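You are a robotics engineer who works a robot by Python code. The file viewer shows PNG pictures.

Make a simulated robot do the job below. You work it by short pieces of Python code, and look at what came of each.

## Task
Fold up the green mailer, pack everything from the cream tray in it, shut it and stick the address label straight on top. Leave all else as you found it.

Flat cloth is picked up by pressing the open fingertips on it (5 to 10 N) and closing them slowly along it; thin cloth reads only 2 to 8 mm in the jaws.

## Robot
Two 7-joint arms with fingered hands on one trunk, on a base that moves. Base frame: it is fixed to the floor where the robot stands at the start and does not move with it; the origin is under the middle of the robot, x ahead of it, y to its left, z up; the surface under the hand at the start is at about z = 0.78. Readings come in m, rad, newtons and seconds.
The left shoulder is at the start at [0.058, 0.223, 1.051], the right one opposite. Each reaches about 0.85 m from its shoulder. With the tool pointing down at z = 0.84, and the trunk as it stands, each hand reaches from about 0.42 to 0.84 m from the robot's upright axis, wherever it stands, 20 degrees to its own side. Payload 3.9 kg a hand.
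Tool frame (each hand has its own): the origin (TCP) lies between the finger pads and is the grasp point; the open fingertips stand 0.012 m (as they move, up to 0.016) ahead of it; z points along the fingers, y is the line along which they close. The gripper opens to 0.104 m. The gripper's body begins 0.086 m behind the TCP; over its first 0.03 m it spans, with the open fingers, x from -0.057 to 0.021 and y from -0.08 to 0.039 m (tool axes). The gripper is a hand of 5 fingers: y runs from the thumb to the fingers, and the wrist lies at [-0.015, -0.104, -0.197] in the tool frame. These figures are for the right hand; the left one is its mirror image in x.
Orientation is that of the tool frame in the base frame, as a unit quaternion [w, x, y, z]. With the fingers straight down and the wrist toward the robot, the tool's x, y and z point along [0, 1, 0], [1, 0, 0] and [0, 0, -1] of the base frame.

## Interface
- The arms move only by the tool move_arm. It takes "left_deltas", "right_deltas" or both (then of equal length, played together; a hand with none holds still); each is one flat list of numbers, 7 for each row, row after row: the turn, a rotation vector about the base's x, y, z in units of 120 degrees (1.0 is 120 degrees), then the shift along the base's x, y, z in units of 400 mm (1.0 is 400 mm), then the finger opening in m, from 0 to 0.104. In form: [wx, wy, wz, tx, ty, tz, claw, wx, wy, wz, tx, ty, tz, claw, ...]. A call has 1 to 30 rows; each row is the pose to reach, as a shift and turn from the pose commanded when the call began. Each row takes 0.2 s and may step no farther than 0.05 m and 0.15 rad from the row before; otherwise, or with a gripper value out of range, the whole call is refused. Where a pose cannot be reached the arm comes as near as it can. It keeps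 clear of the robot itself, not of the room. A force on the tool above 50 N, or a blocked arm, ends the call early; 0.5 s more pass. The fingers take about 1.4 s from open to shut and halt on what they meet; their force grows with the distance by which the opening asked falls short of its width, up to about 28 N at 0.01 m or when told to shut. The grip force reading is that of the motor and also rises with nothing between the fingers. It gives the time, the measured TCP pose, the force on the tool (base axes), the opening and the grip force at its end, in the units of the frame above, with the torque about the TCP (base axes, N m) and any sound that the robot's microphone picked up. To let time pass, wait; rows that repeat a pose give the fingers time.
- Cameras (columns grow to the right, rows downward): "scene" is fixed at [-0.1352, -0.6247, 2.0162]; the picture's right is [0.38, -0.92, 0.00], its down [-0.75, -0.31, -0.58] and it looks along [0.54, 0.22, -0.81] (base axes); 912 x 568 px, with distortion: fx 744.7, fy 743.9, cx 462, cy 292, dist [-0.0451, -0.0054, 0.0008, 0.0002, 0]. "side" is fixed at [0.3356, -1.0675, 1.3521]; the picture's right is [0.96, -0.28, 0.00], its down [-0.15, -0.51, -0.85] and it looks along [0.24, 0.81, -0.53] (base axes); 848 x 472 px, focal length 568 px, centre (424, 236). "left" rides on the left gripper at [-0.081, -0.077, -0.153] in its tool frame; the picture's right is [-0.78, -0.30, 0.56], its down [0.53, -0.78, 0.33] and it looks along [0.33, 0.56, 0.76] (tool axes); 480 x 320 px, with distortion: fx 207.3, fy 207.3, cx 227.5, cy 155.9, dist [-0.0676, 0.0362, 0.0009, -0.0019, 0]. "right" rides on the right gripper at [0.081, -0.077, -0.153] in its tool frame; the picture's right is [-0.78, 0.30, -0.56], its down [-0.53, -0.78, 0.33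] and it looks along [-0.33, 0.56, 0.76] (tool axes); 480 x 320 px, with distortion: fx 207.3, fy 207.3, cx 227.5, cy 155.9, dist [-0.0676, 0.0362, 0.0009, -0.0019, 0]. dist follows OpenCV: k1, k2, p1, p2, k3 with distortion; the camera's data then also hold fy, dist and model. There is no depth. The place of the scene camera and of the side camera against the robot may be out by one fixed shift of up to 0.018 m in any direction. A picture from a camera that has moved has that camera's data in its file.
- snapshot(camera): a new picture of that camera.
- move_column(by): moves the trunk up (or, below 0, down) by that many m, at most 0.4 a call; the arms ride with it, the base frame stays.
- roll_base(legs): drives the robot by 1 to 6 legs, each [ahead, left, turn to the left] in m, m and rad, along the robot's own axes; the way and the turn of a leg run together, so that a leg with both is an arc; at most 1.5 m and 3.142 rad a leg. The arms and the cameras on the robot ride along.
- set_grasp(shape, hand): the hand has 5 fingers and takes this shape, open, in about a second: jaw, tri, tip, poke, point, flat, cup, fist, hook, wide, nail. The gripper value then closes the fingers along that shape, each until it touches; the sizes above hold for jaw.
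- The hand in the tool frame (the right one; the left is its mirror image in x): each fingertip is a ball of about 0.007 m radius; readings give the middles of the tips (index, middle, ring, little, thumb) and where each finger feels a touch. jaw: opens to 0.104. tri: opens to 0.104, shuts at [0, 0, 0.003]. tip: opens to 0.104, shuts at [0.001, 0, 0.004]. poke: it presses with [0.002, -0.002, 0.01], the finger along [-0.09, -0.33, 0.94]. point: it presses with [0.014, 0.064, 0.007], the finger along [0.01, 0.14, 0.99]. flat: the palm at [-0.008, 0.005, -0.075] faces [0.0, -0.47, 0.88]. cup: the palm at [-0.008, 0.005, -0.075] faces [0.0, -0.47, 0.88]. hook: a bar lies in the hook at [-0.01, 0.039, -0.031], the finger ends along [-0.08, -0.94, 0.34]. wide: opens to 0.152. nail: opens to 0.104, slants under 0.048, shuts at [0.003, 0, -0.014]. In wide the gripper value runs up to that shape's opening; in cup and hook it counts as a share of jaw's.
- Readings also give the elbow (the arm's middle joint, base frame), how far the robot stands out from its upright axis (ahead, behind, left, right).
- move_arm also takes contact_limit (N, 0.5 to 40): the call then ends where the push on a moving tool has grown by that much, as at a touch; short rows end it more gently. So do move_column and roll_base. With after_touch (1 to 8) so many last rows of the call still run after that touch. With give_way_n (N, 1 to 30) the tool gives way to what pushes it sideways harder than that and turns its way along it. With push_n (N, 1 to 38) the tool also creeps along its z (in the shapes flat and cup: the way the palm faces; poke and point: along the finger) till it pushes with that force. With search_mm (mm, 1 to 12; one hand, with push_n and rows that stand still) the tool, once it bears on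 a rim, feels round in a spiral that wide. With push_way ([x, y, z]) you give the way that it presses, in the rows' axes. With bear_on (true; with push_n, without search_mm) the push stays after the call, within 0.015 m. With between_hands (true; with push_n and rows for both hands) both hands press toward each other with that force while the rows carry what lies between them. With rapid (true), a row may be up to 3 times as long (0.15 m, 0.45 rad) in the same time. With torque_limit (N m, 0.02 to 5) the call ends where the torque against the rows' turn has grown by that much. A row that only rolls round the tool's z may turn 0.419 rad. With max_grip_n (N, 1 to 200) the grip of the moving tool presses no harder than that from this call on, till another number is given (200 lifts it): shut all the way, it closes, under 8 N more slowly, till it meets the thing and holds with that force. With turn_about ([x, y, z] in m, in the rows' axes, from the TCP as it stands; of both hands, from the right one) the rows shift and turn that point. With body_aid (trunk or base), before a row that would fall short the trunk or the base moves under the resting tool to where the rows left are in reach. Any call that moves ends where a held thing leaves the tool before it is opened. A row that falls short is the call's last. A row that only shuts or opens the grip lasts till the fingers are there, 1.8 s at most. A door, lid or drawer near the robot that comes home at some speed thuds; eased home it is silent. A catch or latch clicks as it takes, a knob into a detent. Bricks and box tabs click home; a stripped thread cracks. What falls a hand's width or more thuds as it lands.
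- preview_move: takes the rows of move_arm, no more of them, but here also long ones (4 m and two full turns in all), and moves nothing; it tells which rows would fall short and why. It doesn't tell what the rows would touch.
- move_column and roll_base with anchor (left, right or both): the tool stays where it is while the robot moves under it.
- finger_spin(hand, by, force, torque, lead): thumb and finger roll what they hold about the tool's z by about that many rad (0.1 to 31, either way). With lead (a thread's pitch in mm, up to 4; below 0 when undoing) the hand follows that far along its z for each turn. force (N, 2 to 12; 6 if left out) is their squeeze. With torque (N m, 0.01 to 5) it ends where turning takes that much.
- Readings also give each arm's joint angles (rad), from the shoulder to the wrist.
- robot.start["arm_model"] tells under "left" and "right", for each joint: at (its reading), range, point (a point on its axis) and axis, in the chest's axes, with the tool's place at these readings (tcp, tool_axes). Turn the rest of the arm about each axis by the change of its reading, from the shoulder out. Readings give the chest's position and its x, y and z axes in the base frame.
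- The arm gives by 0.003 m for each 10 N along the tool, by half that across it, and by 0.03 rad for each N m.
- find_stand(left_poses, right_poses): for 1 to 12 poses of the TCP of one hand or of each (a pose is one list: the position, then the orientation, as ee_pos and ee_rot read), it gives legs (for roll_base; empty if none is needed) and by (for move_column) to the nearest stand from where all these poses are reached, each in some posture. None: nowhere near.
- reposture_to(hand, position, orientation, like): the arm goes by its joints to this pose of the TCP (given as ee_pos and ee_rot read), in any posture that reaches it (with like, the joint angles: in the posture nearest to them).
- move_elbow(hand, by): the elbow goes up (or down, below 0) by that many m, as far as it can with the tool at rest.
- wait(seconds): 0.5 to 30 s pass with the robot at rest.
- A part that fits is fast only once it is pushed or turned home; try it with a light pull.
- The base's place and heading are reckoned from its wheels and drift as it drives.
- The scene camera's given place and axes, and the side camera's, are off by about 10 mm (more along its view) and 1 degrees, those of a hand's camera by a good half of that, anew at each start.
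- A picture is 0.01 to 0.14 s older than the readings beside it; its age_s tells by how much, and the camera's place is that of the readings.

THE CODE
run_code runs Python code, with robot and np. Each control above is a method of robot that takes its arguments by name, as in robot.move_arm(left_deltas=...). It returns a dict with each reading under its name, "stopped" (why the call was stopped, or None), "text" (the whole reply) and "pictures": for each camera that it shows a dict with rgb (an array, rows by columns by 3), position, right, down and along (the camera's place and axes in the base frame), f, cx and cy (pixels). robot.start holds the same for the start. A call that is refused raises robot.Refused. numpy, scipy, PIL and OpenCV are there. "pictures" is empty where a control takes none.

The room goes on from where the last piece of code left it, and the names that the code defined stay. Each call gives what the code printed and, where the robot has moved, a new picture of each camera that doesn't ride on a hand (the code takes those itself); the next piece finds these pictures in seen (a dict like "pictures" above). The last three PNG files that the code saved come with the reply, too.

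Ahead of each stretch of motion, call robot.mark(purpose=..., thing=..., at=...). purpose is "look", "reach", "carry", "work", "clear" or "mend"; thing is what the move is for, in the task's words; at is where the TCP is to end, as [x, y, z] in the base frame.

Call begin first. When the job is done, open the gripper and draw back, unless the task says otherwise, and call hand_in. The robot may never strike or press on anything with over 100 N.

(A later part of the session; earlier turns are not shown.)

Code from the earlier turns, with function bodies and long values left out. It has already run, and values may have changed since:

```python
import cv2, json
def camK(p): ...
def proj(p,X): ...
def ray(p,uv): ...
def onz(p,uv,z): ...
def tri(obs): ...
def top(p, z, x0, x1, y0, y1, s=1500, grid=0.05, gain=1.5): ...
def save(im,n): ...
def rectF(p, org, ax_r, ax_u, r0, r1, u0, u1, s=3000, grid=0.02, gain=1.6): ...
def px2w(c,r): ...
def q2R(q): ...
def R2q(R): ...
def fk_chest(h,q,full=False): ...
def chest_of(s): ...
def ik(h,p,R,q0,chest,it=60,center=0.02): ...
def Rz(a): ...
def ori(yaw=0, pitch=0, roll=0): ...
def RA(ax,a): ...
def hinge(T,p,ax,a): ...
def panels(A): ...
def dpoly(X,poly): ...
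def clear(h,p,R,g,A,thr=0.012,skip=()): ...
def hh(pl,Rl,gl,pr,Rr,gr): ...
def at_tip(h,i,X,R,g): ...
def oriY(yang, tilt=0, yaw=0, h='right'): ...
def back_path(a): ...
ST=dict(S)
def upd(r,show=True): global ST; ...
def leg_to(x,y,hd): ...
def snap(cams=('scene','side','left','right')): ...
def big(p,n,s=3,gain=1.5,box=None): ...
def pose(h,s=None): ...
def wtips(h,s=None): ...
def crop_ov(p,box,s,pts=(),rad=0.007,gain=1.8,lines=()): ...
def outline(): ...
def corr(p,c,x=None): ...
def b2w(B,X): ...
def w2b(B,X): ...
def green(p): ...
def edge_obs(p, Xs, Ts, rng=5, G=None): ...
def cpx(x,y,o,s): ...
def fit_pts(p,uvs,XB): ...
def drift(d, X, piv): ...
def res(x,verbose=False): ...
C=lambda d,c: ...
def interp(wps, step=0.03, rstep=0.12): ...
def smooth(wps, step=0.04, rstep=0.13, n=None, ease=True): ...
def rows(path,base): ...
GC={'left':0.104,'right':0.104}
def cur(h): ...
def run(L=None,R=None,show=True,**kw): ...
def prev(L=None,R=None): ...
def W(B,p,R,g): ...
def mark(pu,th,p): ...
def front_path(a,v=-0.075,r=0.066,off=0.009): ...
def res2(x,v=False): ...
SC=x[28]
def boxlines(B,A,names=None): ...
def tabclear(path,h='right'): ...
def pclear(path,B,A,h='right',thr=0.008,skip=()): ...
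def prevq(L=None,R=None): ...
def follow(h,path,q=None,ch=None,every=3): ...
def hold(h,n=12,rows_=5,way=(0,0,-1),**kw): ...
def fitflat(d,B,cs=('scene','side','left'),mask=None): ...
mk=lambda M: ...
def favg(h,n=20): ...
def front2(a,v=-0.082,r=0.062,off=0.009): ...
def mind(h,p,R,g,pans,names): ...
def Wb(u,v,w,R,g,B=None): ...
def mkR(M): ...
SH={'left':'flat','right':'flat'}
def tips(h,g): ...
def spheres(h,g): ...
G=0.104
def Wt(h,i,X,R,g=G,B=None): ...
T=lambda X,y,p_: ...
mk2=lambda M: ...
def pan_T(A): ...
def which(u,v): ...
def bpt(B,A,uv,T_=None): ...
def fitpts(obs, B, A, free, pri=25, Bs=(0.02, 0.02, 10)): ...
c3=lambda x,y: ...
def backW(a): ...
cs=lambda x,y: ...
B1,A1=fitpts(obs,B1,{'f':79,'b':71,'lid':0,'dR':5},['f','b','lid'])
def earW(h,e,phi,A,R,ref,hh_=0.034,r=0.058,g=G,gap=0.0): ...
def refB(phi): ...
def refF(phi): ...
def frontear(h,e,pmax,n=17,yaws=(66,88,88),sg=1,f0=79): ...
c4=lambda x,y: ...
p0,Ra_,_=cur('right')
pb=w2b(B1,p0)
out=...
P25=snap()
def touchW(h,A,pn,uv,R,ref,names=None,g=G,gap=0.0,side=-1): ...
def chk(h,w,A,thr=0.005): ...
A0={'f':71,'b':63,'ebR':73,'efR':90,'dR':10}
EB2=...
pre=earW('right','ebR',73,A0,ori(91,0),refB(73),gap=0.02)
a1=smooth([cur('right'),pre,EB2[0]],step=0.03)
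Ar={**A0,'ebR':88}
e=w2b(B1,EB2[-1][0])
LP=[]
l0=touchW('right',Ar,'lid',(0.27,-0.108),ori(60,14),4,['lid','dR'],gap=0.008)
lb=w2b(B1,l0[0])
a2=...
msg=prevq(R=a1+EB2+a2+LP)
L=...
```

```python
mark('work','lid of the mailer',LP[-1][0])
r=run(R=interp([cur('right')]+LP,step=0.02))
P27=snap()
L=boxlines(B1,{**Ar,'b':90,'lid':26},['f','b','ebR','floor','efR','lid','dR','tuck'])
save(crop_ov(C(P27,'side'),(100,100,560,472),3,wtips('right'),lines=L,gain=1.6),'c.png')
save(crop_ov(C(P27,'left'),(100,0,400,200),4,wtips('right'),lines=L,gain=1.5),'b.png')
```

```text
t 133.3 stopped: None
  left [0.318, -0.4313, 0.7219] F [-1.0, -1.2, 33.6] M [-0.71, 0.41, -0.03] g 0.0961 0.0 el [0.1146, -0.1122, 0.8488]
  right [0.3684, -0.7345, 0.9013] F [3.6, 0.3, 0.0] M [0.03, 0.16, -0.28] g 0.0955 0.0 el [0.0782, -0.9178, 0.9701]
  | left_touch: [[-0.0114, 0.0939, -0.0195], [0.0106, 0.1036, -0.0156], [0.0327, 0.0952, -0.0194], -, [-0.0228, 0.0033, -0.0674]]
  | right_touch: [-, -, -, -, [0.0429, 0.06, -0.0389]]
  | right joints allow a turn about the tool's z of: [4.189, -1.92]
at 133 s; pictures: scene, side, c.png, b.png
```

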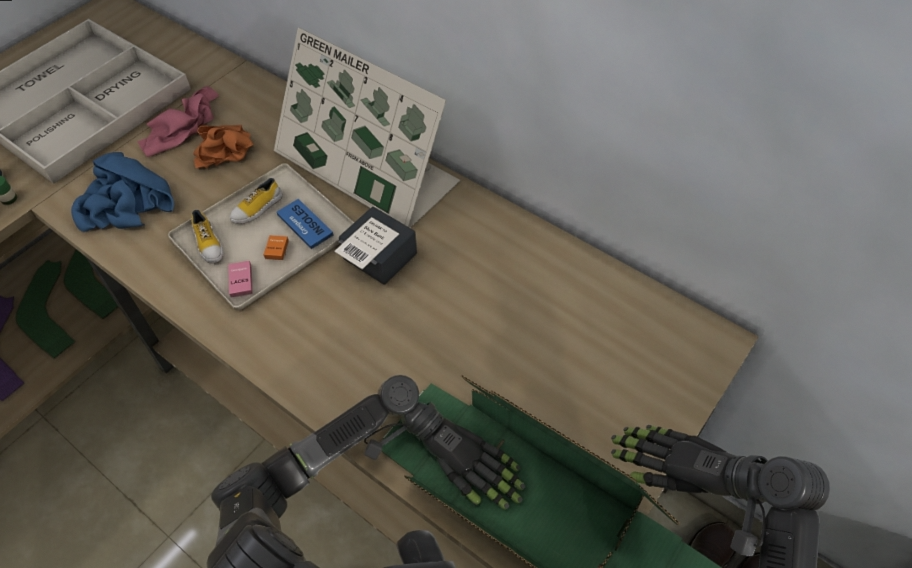

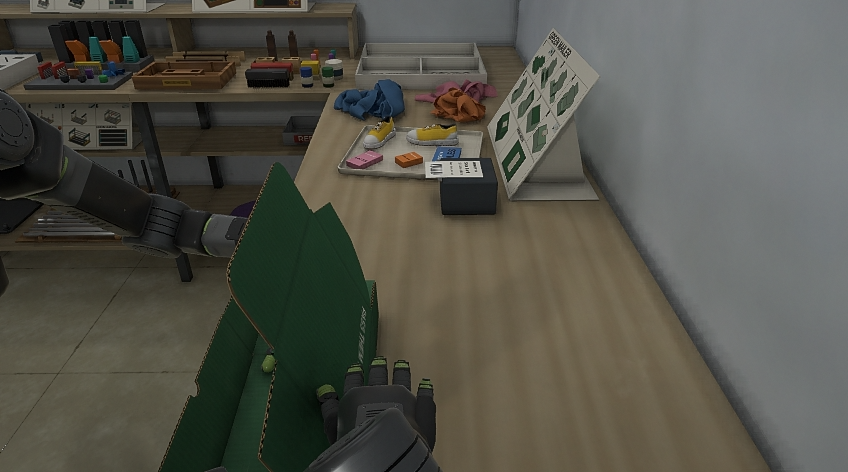

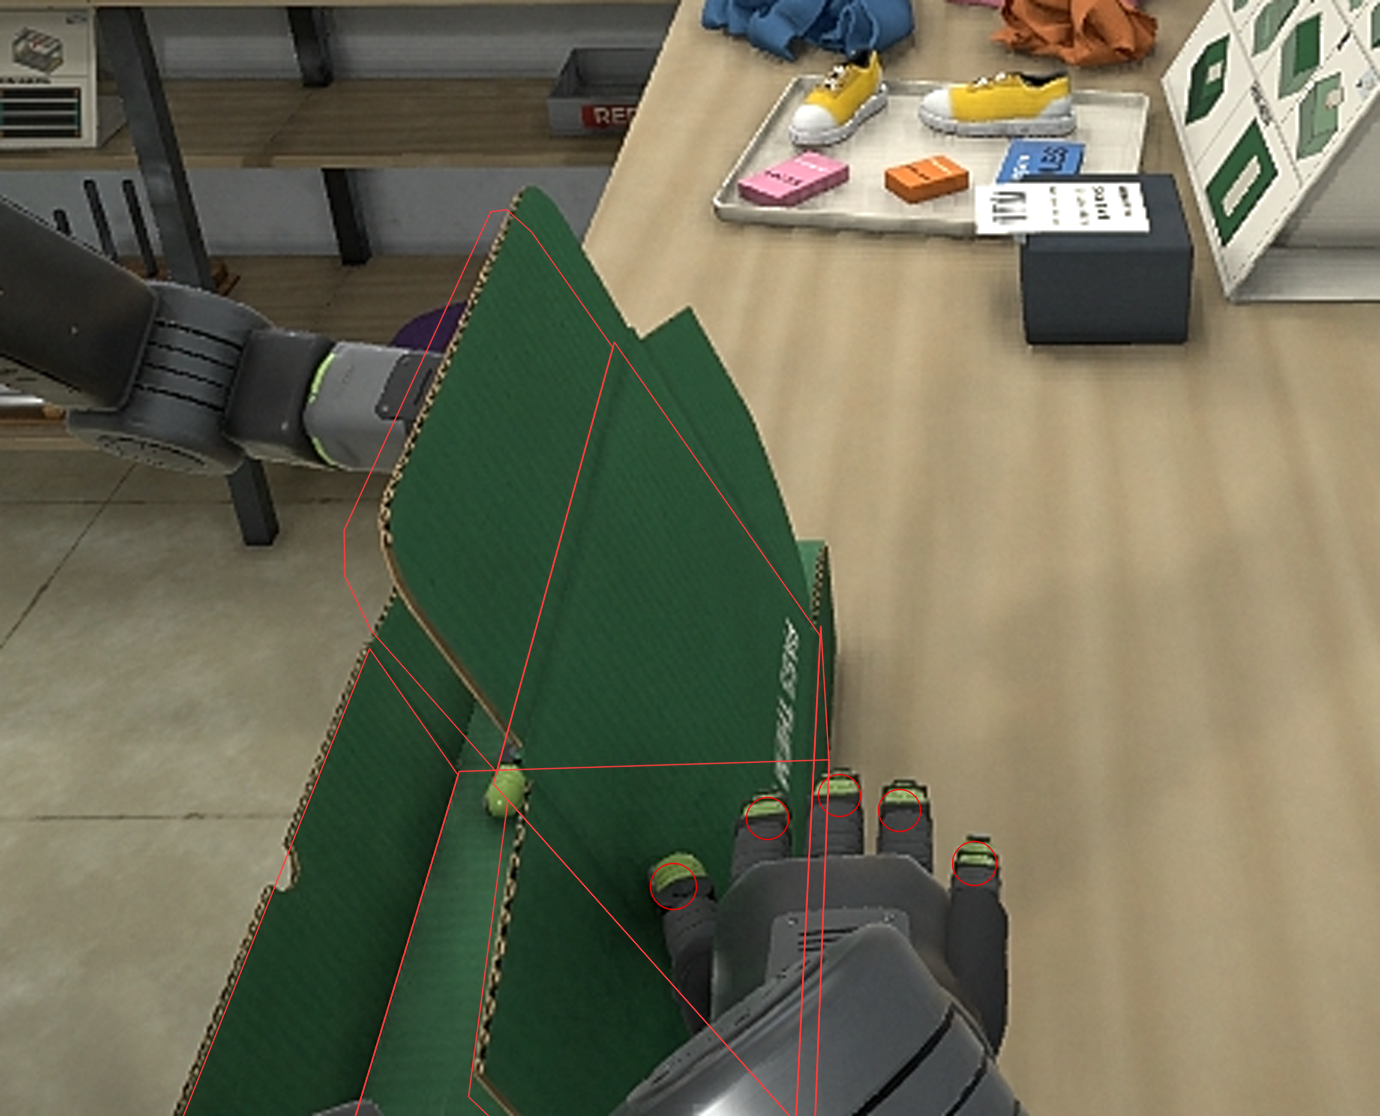

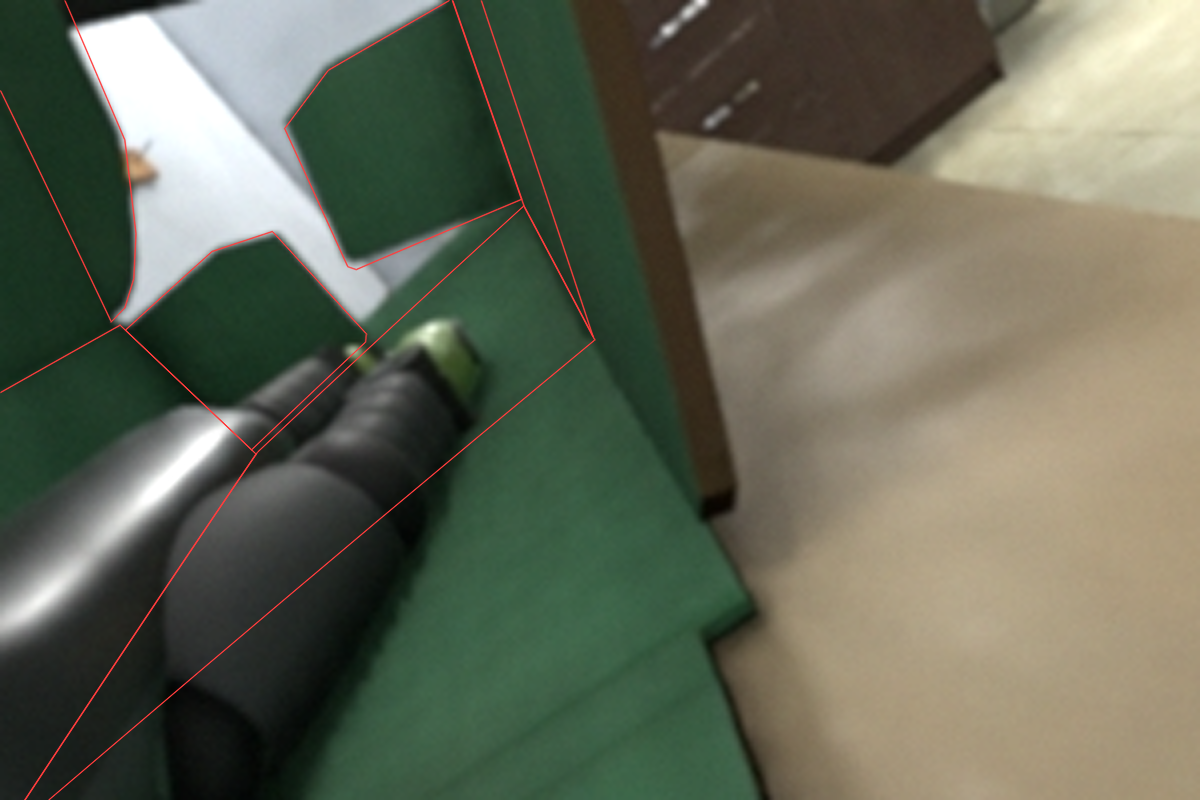

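```python
r=upd(robot.wait(seconds=4.0),False); print(r['right_contact_force'])
rel=[LP[i] for i in (8,7,6,5,4,3)]+[LP[2]]
mark('clear','lid of the mailer',rel[-1][0])
r=run(R=interp([cur('right')]+rel,step=0.02))
P28=snap()
L=boxlines(B1,{**Ar,'b':76,'lid':10},['f','b','ebR','floor','efR','lid','dR','tuck'])
save(crop_ov(C(P28,'side'),(100,100,560,472),3,wtips('right'),lines=L,gain=1.6),'c.png')
save(crop_ov(C(P28,'left'),(100,0,400,200),4,wtips('right'),lines=L,gain=1.5),'b.png')
```

```text
[3.2, -0.5, 0.6]
t 139.4 stopped: None
  left [0.318, -0.4313, 0.7219] F [-0.1, -1.3, 31.7] M [-0.75, 0.54, -0.04] g 0.0001 0.0 el [0.1172, -0.1123, 0.8459]
  right [0.4432, -0.7624, 0.895] F [-0.3, -0.3, -0.2] M [0.02, -0.03, 0.0] g 0.0955 0.0 el [0.088, -0.9091, 0.9755]
  | left_touch: [[-0.0115, 0.0945, -0.0198], [0.0112, 0.1042, -0.0147], [0.0333, 0.0948, -0.0203], -, [-0.0239, 0.0029, -0.0681]]
  | right joints allow a turn about the tool's z of: [3.316, -0.698]
at 139 s; pictures: scene, side, c.png, b.png
```

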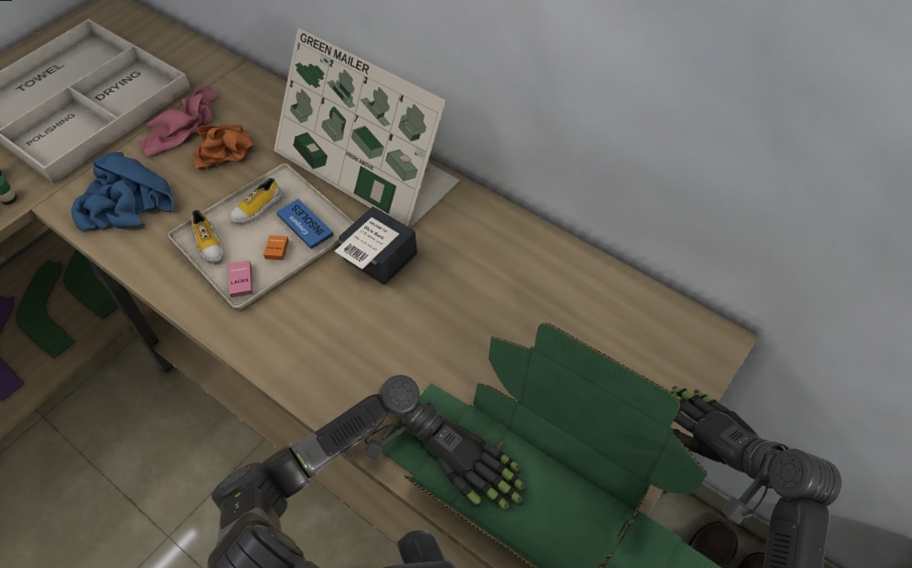

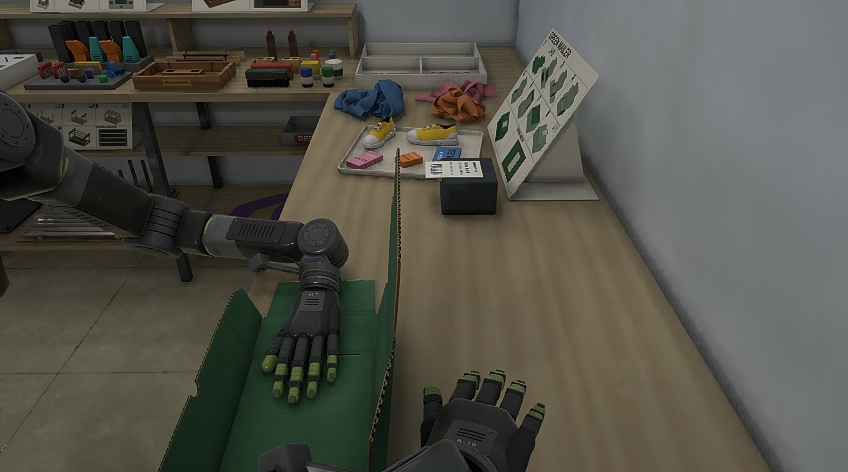

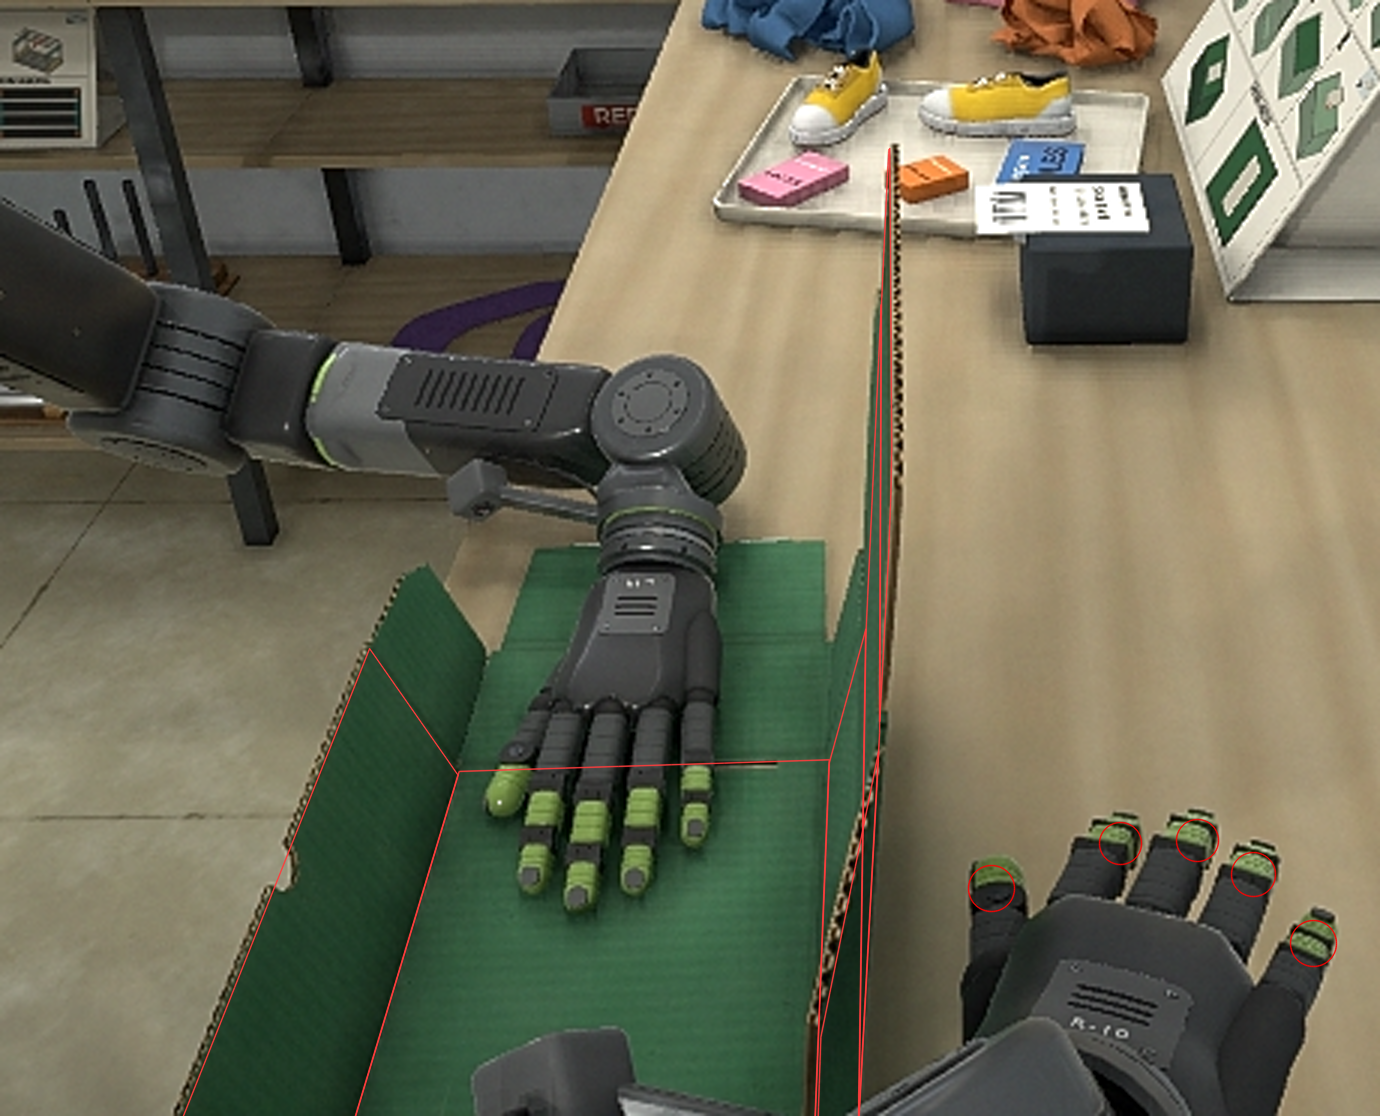

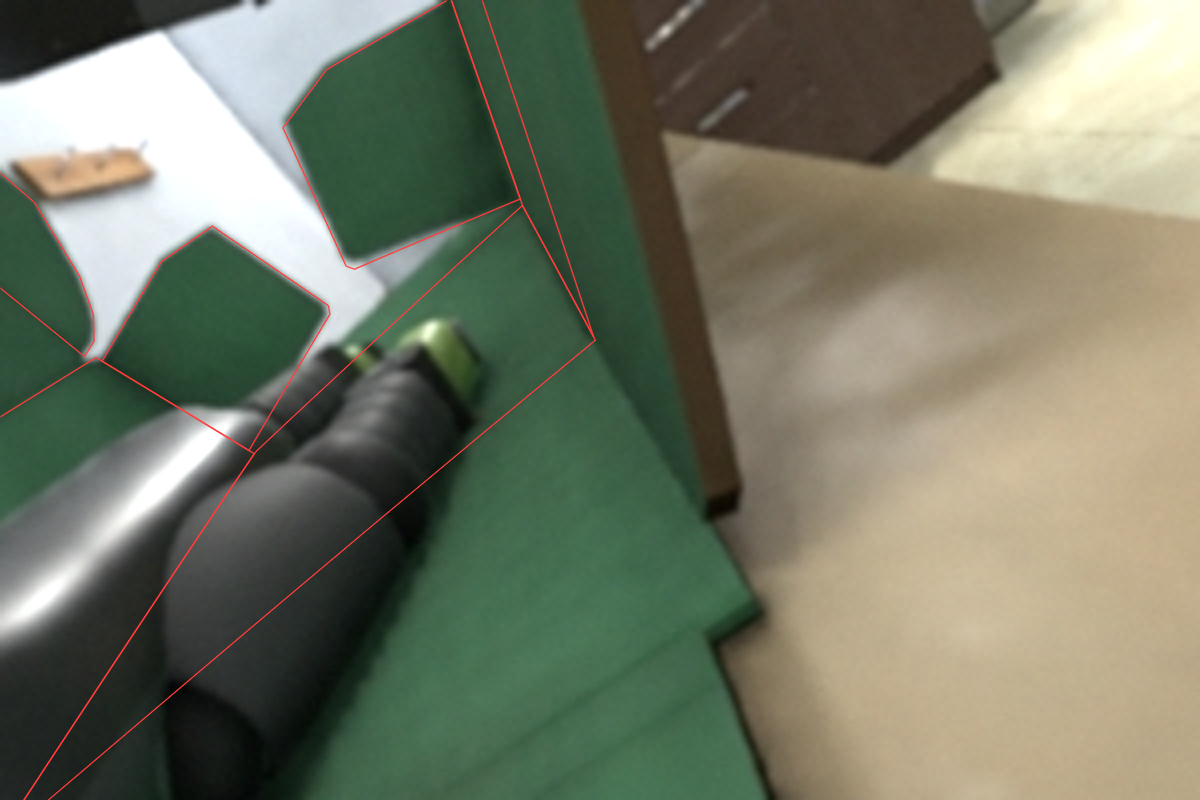

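```python
d=snap()
big(d['scene'],'s.png',1.5,1.3)
big(d['side'],'d.png',1.5,1.3)
big(d['left'],'l.png',2.5,1.5)
for k,v in ST.items():
    if k not in('pictures','text'): print(k,v)
```

```text
stopped None
time 139.4
left_ee_pos [0.318, -0.4313, 0.7219]
left_ee_rot [0.235, 0.962, -0.133, -0.031]
left_contact_force [-0.1, -1.3, 31.7]
left_moment [-0.75, 0.54, -0.04]
left_grip_width 0.0001
left_grasp_force 0.0
left_shape flat
left_fingertips [[-0.0124, 0.096, -0.026], [0.0104, 0.1057, -0.0187], [0.0334, 0.0978, -0.0237], [0.0547, 0.0772, -0.0378], [-0.0349, 0.0585, -0.0481]]
left_joint angles [0.367, 0.667, -0.321, 1.585, 1.803, -1.358, -1.4]
left_elbow [0.1172, -0.1123, 0.8459]
right_ee_pos [0.4432, -0.7624, 0.895]
right_ee_rot [0.031, 0.29, 0.951, 0.102]
right_contact_force [-0.3, -0.3, -0.2]
right_moment [0.02, -0.03, 0.0]
right_grip_width 0.0955
right_grasp_force 0.0
right_shape flat
right_fingertips [[0.0117, 0.096, -0.0242], [-0.0117, 0.1061, -0.0206], [-0.0315, 0.0968, -0.0237], [-0.0541, 0.0726, -0.0334], [0.0416, 0.0569, -0.0465]]
right_joint angles [1.229, 0.447, -0.724, 1.154, 1.529, -1.323, -0.819]
right_elbow [0.088, -0.9091, 0.9755]
trunk travel left (down, up) [-0.214, 0.177]
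robot x, y, heading [-0.1251, -0.4846, -0.272]
stands out [0.701, 0.41, 0.495, 0.431]
chest position [-0.1192, -0.4854, 1.0981]
chest axes [[0.9553, -0.2735, -0.1124], [0.2753, 0.9614, 0.0005], [0.1079, -0.0315, 0.9937]]
arm_model {'left': {'at': [1.6633, 0.13107, -1.02364, 1.74428, 0.86167, -2.00992, 1.2432], 'range': [[-1.15192, 2.96706], [-0.40143, 2.56563], [-2.56563, 2.56563], [0.03491, 2.51327], [-2.86234, 2.86234], [-2.00713, 2.00713], [-3.00197, 3.00197]], 'point': [[0.0389, 0.1558, 0.0002], [0.039, 0.2253, 0.0], [0.136, 0.2381, 0.0091], [0.3636, 0.2511, 0.0409], [0.3727, 0.168, 0.0935], [0.3503, -0.0079, 0.1976], [0.3902, -0.008, 0.1599]], 'axis': [[-0.0004, -1.0, 0.0021], [-0.0934, 0.0021, 0.9956], [-0.9871, -0.1305, -0.0923], [0.1472, -0.5177, -0.8428], [0.1092, 0.8554, -0.5063], [-0.6503, -0.3238, -0.6873], [-0.7269, 0.0022, 0.6867]], 'slides': [False, False, False, False, False, False, False], 'tcp': [0.4862, -0.0235, 0.0207], 'tool_axes': [[0.0001, 1.0, -0.0032], [0.9859, 0.0004, 0.1673], [0.1673, -0.0031, -0.9859]]}, 'right': {'at': [0.90792, 2.03156, -0.3475, 1.96507, 1.92946, -1.19398, 0.22044], 'range': [[-1.15192, 2.96706], [-0.40143, 2.56563], [-2.56563, 2.56563], [0.03491, 2.51327], [-2.86234, 2.86234], [-2.00713, 2.00713], [-3.00197, 3.00197]], 'point': [[0.0388, -0.1513, 0.0008], [0.0388, -0.2208, 0.001], [0.0043, -0.3088, 0.028], [-0.0598, -0.517, 0.1022], [0.0262, -0.5149, 0.1508], [0.2093, -0.4728, 0.2344], [0.2493, -0.4728, 0.1966]], 'axis': [[-0.0004, -1.0, 0.0021], [-0.6147, -0.0014, -0.7888], [-0.351, -0.895, 0.2752], [-0.4548, 0.4199, 0.7854], [0.8905, 0.2049, 0.4062], [0.1506, -0.9753, 0.1616], [0.7268, -0.0016, -0.6868]], 'slides': [False, False, False, False, False, False, False], 'tcp': [0.3452, -0.4582, 0.0573], 'tool_axes': [[-0.0005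, 1.0, -0.0028], [0.9859, 0.0009, 0.1672], [0.1672, -0.0026, -0.9859]]}}
taken 
left joints allow a turn about the tool's z of [2.094, -2.793]
right joints allow a turn about the tool's z of [3.316, -0.698]
left_touch [[-0.0115, 0.0945, -0.0198], [0.0112, 0.1042, -0.0147], [0.0333, 0.0948, -0.0203], None, [-0.0239, 0.0029, -0.0681]]
stopped in row 7 (left hand) the force on the tool changed by as much as was asked; the commanded pose now lies on the row's line, as far along as the tool got
left_still pressing with 32
left_mean force [-0.94, -0.57, 33.11]
right_mean force [3.29, 0.19, 0.45]
right_touch [None, None, None, None, [0.0477, 0.058, -0.0401]]
stopped in row 5 (right hand) the force on the tool changed by as much as was asked; the commanded pose now lies on the row's line, as far along as the tool got
at 139 s; pictures: s.png, d.png, l.png
```

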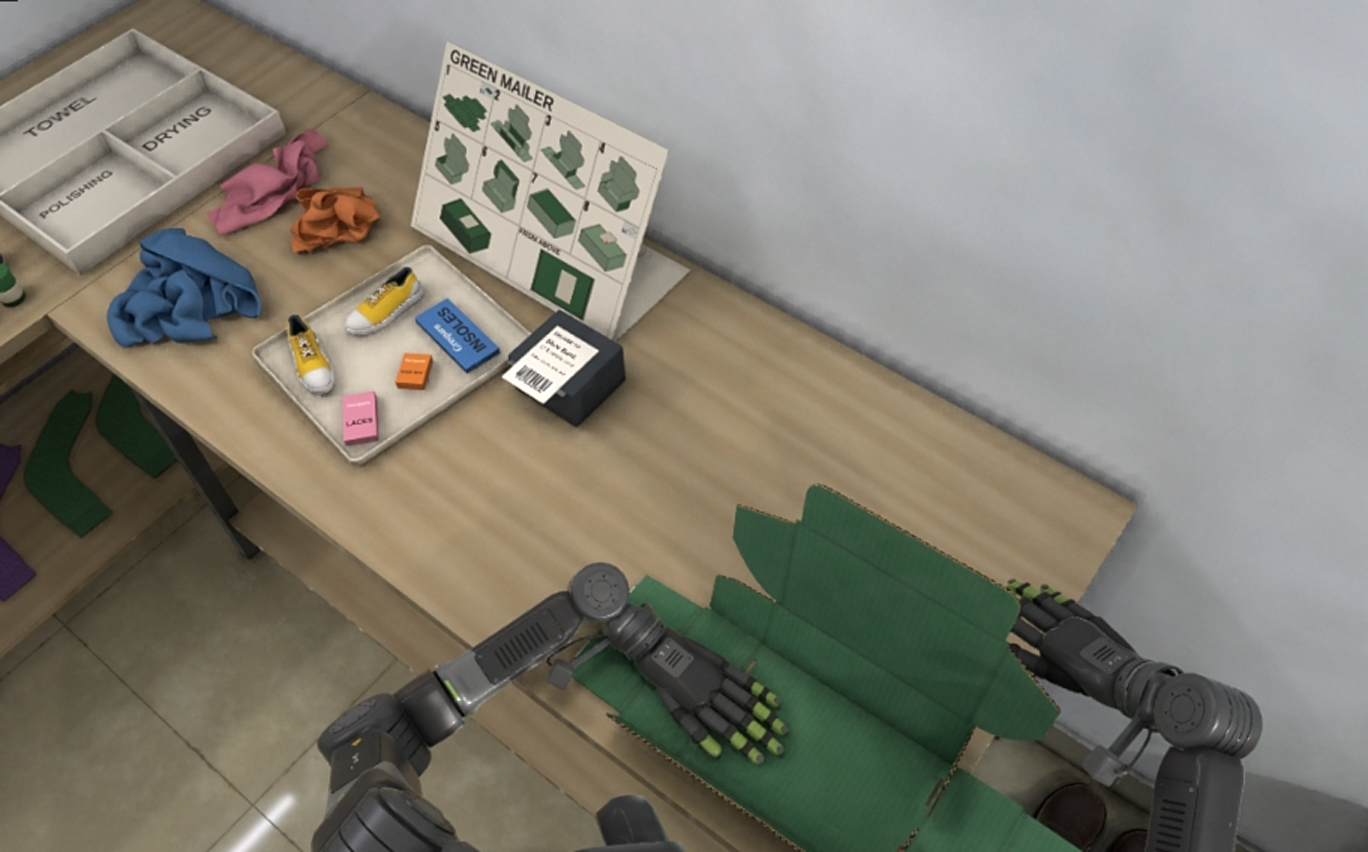

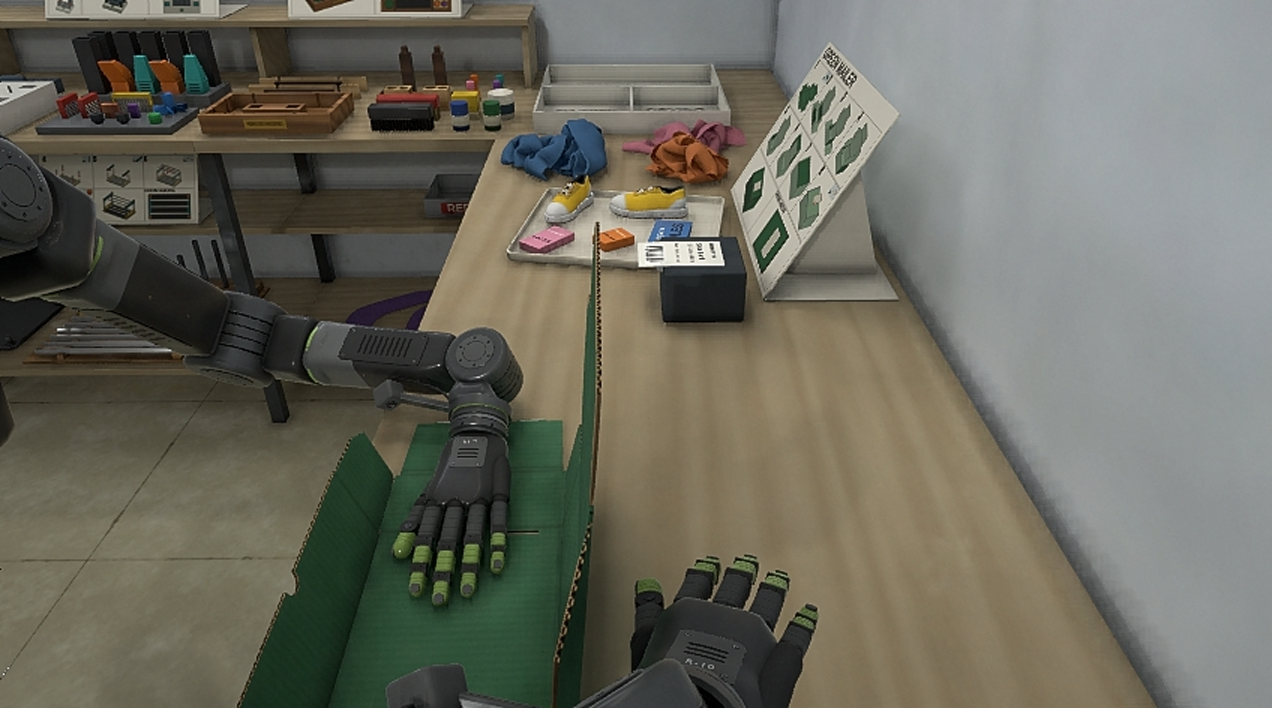

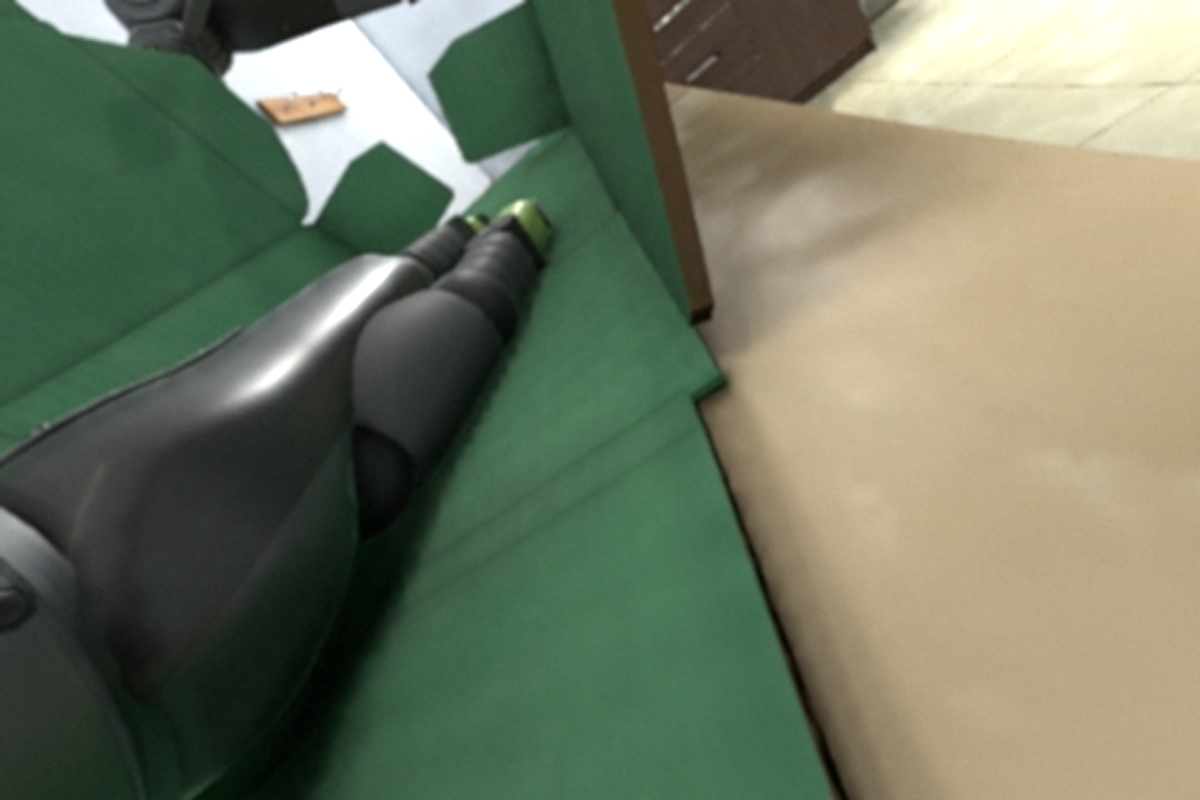

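```python
A0={'f':71,'b':76,'lid':10,'ebR':88,'efR':90,'dR':10}
def ev(a): a=np.radians(a); return np.array([-np.cos(a),np.sin(a)])
def nv(a): a=np.radians(a); return np.array([-np.sin(a),-np.cos(a)])
H0=np.array([0,0.001])
def onO(o,r,off): return H0+r*ev(o)+off*nv(o)
def onI(o,ps,r,off): return H0+0.084*SC*ev(o)+0.0065*SC*ev(o+ps/2)+r*ev(o+ps)+off*nv(o+ps)
def sideW(h,i,aw,p,g,u0,B=None):
    s=-1 if h=='right' else 1; R=ori(-s*90,p); X=at_tip(h,i,[0,s*(0.133*SC-aw[0]),aw[1]],R,g); X[0]=u0
    return W(B1 if B is None else B,X,R,g)
def mdist(h,w,A,pans,names=None):
    Cs,rs,nm=spheres(h,w[2]); X=w2b(B1,w[0]+Cs@w[1].T); pa=panels(A)
    m=np.ones(len(rs),bool) if names is None else np.isin(nm,names)
    return min((dpoly(X[m],pa[k]*SC)-rs[m]).min() for k in pans)
SH['right']='jaw'
strad=[]
for o,ps,g,gap in [(0,0,.040,0),(1,10,.034,0),(2,22,.028,0),(3,36,.022,0),(4,50,.02,0.001),(5,65,.02,0.003),(6,80,.02,0.005),(6,92,.02,0.006),(6,104,.02,0.006)]:
    A={**A0,'oR':o,'iR':ps}; aw=onI(o,ps,0.02,-(0.008+gap))
    for p in np.arange(85-o-ps,-60,-0.5):
        w=sideW('right',1,aw,p,g,-0.01)
        if mdist('right',w,A,['iR'],['th','thT','palm'])<0.001: break
    strad.append(w); print(o,ps,p,np.round(w2b(B1,w[0]),3),chk('right',w,A,0.012))
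print(np.round(w2b(B1,cur('right')[0]),3),GC)
w0=strad[0]; x0=w2b(B1,w0[0]); 
app=[cur('right')[:2]+(0.104,),Wb(0.165,-0.27,0.10,ori(75,22),0.08),Wb(0.09,-0.345,0.04,ori(85,48),0.06),Wb(-0.002,-0.335,x0[2]+0.003,ori(90,62),0.052),Wb(-0.01,-0.275,x0[2]+0.001,ori(90,62),0.05),(w0[0]+[0,0,0.002],w0[1],0.046)]
P1=smooth(app); pclear(P1,B1,A0); print(len(P1)); print(prevq(R=P1)); print(prevq(R=P1[2::3]+strad))
q=follow('right',P1+interp(strad),every=4)
```

```text
0 0 43.5 [-0.01  -0.264 -0.007] [(0, 'iR', 'ixT'), (0, 'iR', 'miT'), (1, 'iR', 'th'), (4, 'iR', 'riT'), (5, 'iR', 'mi')]
1 10 39.5 [-0.01  -0.261  0.003] [(0, 'iR', 'ixT'), (0, 'iR', 'miT'), (1, 'iR', 'th'), (3, 'iR', 'riT'), (5, 'iR', 'ix')]
2 22 34.5 [-0.01  -0.256  0.012] [(0, 'iR', 'ixT'), (0, 'iR', 'miT'), (1, 'iR', 'th'), (3, 'iR', 'riT'), (5, 'iR', 'ix')]
3 36 24.0 [-0.01  -0.25   0.023] [(0, 'iR', 'ixT'), (0, 'iR', 'miT'), (1, 'iR', 'th'), (3, 'iR', 'riT'), (5, 'iR', 'ix')]
4 50 11.5 [-0.01  -0.243  0.032] [(1, 'iR', 'ixT'), (1, 'iR', 'miT'), (1, 'iR', 'th'), (4, 'iR', 'riT'), (6, 'iR', 'ix')]
5 65 -2.5 [-0.01  -0.233  0.039] [(1, 'iR', 'th'), (3, 'iR', 'ixT'), (3, 'iR', 'miT'), (5, 'iR', 'riT'), (8, 'iR', 'ix')]
6 80 -16.5 [-0.01  -0.223  0.044] [(0, 'iR', 'th'), (5, 'iR', 'ixT'), (5, 'iR', 'miT'), (7, 'iR', 'riT'), (10, 'iR', 'ix')]
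6 92 -27.0 [-0.01  -0.215  0.044] [(1, 'iR', 'th'), (6, 'iR', 'ixT'), (6, 'iR', 'miT'), (8, 'iR', 'riT'), (11, 'iR', 'ix')]
6 104 -39.0 [-0.01  -0.209  0.043] [(-4, 'ebR', 'palm'), (-2, 'ebR', 'ri'), (1, 'efR', 'palm'), (1, 'iR', 'th'), (2, 'ebR', 'li')]
[ 0.173 -0.164  0.113] {'left': 0.104, 'right': np.float64(0.104)}
13 [(8, 'iR', 'miT')]
14 [(4, 'iR', 'th'), (6, 'iR', 'ixT'), (6, 'iR', 'miT')]
15 [(1, 'iR', 'th'), (4, 'iR', 'ixT'), (4, 'iR', 'miT'), (8, 'iR', 'riT')]
16
every row is in reach
every row is in reach
0 [ 1.22  0.48 -0.69  1.1   1.6  -1.35 -0.93] 0.0 0.0 [-0.18 -0.53  0.19]
4 [ 1.14  0.58 -0.51  0.8   1.89 -1.56 -1.41] 0.0 0.0 [-0.21 -0.56  0.18]
8 [ 0.94  0.59 -0.31  0.47  2.13 -1.96 -1.83] 0.0 0.0 [-0.24 -0.57  0.14]
12 [ 0.55  0.56 -0.19  1.    2.24 -1.79 -1.7 ] 0.0 0.0 [-0.32 -0.57  0.07]
16 [ 0.53  0.68 -0.26  1.33  2.06 -1.59 -1.51] 0.0 0.0 [-0.33 -0.6   0.08]
20 [ 0.66  0.79 -0.44  1.62  1.82 -1.48 -1.19] 0.0 0.0 [-0.31 -0.62  0.12]
24 [ 0.9   0.8  -0.7   1.77  1.58 -1.52 -0.9 ] 0.0 0.0 [-0.27 -0.62  0.16]
28 [ 1.15  0.72 -1.01  1.82  1.39 -1.63 -0.65] 0.0 0.0 [-0.23 -0.6   0.19]
31 [ 1.35  0.59 -1.29  1.79  1.3  -1.74 -0.48] 0.0 0.0 [-0.19 -0.56  0.22]
at 139 s; pictures: scene, side
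```

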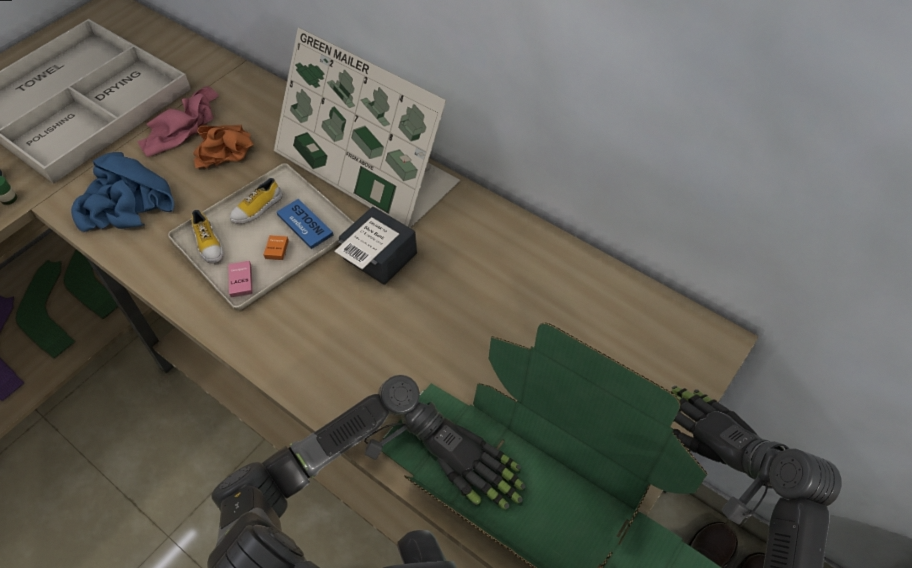

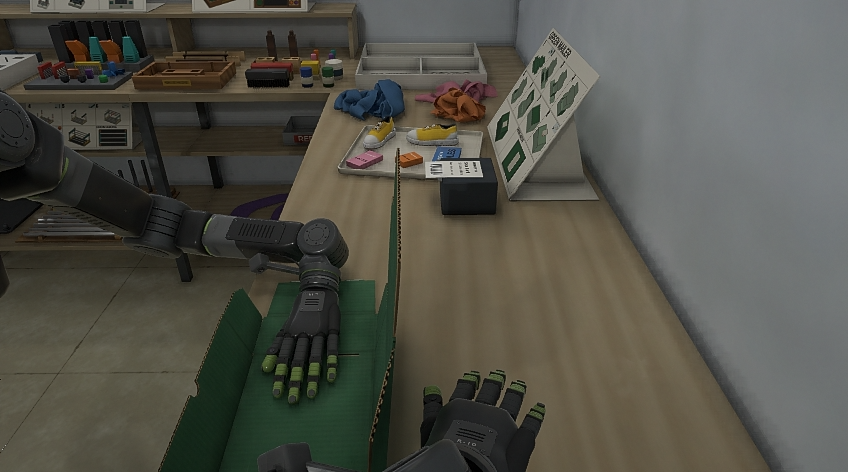

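```python
wpre=Wb(-0.01,-0.325,-0.006,ori(90,55),0.06)
mark('reach','right inner wall of the mailer',strad[0][0])
upd(robot.set_grasp(shape='jaw',hand='right')); GC['right']=0.104
app=[cur('right'),Wb(0.16,-0.265,0.10,ori(75,20),0.085),Wb(0.085,-0.335,0.045,ori(85,42),0.07),Wb(0.005,-0.345,0.0,ori(90,53),0.06),wpre]
P1=smooth(app); pclear(P1,B1,A0); print(len(P1))
r=run(R=P1)
d=snap()
im=crop_ov(C(d,'right'),(0,0,480,320),2.5,wtips('right'),lines=boxlines(B1,A0,['oR','iR','sR','efR','ebR','f','dR']));save(im,'r.png')
```

```text
t 140.3 stopped: None
  left [0.3176, -0.4311, 0.7219] F [-0.7, 0.2, 31.6] M [-0.7, 0.49, -0.1] g 0.0958 0.0 el [0.1165, -0.1141, 0.8441]
  right [0.4428, -0.7624, 0.8948] F [0.3, 0.2, 0.5] M [-0.03, 0.01, 0.02] g 0.0996 0.0 el [0.088, -0.9091, 0.9755]
  | left_touch: [[-0.0114, 0.0951, -0.0198], [0.0106, 0.1037, -0.0147], [0.0328, 0.0947, -0.0204], -, [-0.0233, 0.0026, -0.0677]]
10
t 142.8 stopped: None
  left [0.3181, -0.4316, 0.722] F [0.5, 0.2, 31.0] M [-0.84, 0.54, -0.03] g 0.0958 0.0 el [0.1152, -0.1151, 0.8463]
  right [0.2277, -0.8768, 0.7765] F [0.3, 0.0, -0.7] M [-0.02, -0.02, 0.01] g 0.061 0.1 el [-0.0535, -0.9364, 0.8746]
  | left_touch: [[-0.0119, 0.0934, -0.0203], [0.01, 0.1039, -0.0153], [0.0323, 0.0956, -0.0197], -, [-0.0235, 0.0028, -0.0676]]
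  | right joints allow a turn about the tool's z of: [5.061, -0.349]
at 143 s; pictures: scene, side, r.png
```

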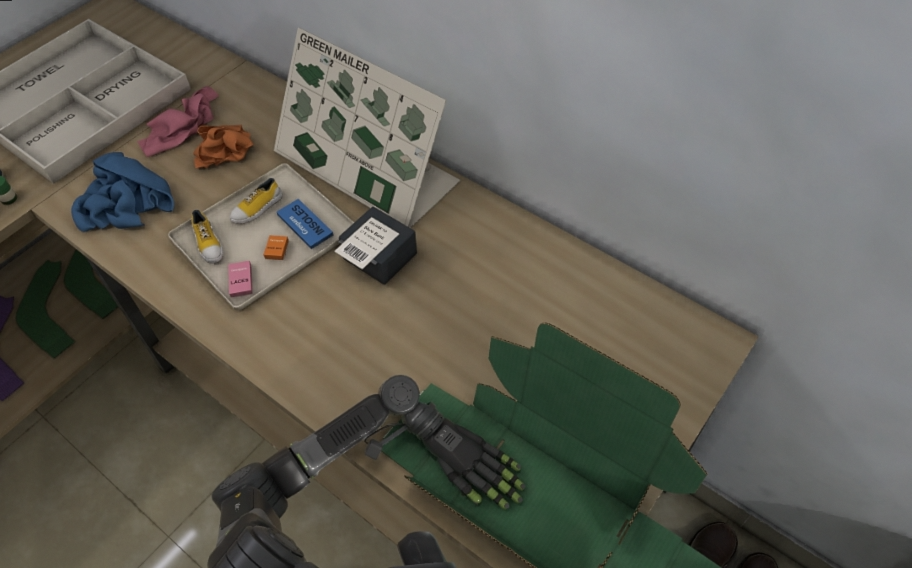

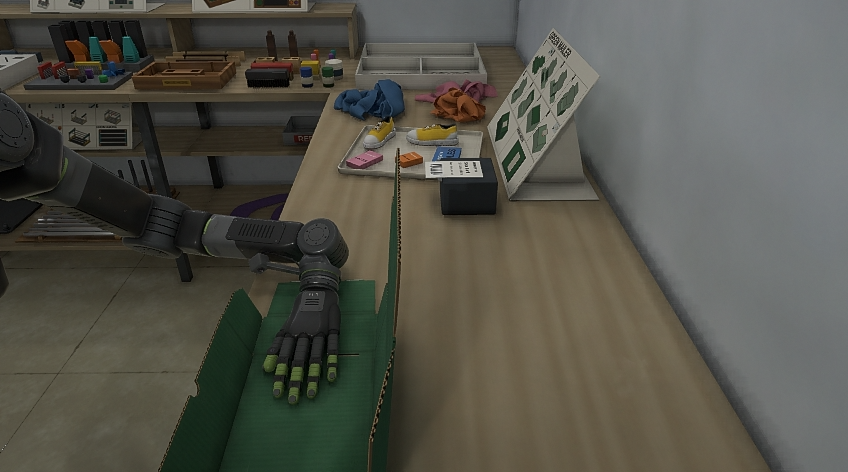

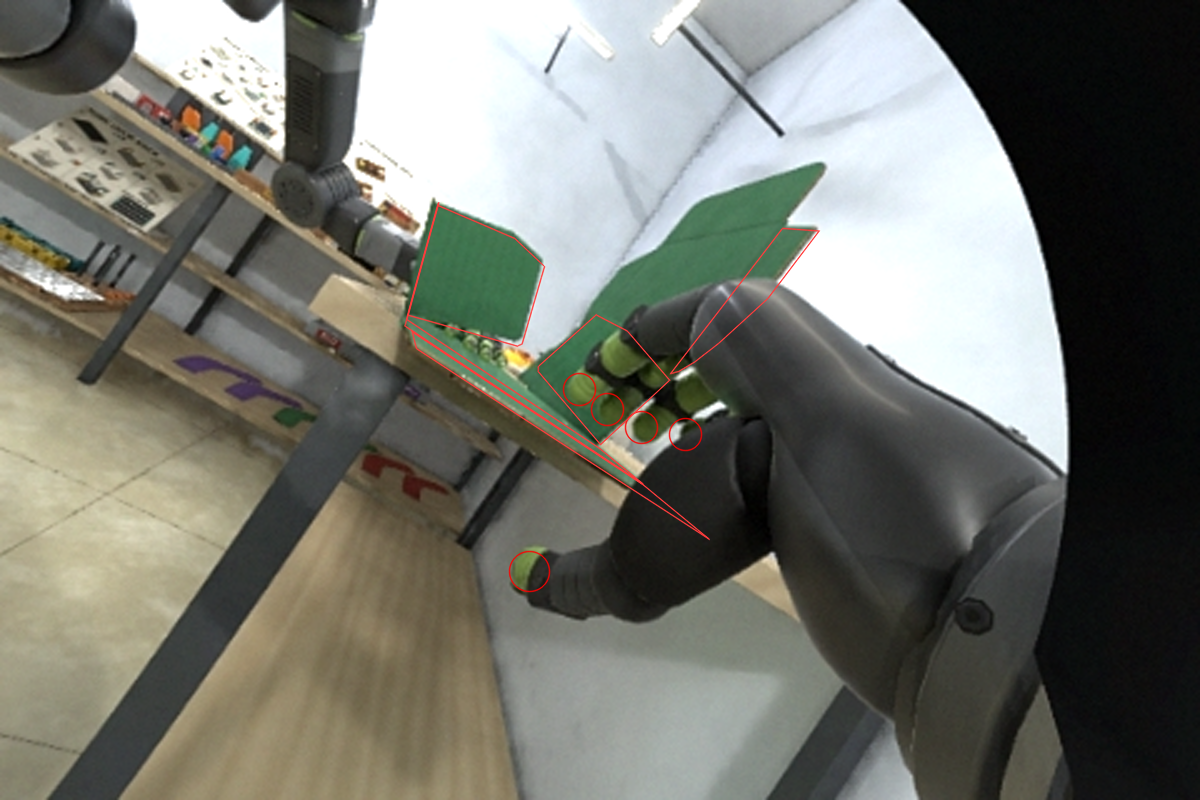

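```python
def sph_ov(p,h,box,s,gain=2.2,names=None,lines=()):
    im=crop_ov(p,box,s,(),gain=gain,lines=lines); Cs,rs,nm=spheres(h,ST[h+'_grip_width']); P_,R_=pose(h); X=P_+Cs@R_.T
    for x,r_,n in zip(X,rs,nm):
        if names and n not in names: continue
        uv=(proj(p,x)-np.array(box[:2])+0.5)*s-0.5; dd=(x-p['position'])@p['along']
        if dd>0.03: cv2.circle(im,tuple(int(v) for v in uv),int(r_/dd*p['f']*s),(255,255,0),1,cv2.LINE_AA)
    return im
save(sph_ov(C(d,'right'),'right',(170,80,400,300),5,names=['th','thT','ix','ixT']),'r.png')
print(ST['right_fingertips']); print(tips('right',0.061))
```

```text
[[0.0056, 0.0379, 0.0036], [-0.0102, 0.0379, 0.0037], [-0.0269, 0.0377, 0.0001], [-0.0424, 0.0402, -0.0112], [-0.0007, -0.0381, 0.0033]]
[[ 0.006       0.0375      0.00341346]
 [-0.011       0.0375      0.004     ]
 [-0.02758654  0.0385      0.        ]
 [-0.04258654  0.03756731 -0.01610577]
 [ 0.         -0.0385      0.00241346]]
at 143 s; pictures: r.png
```

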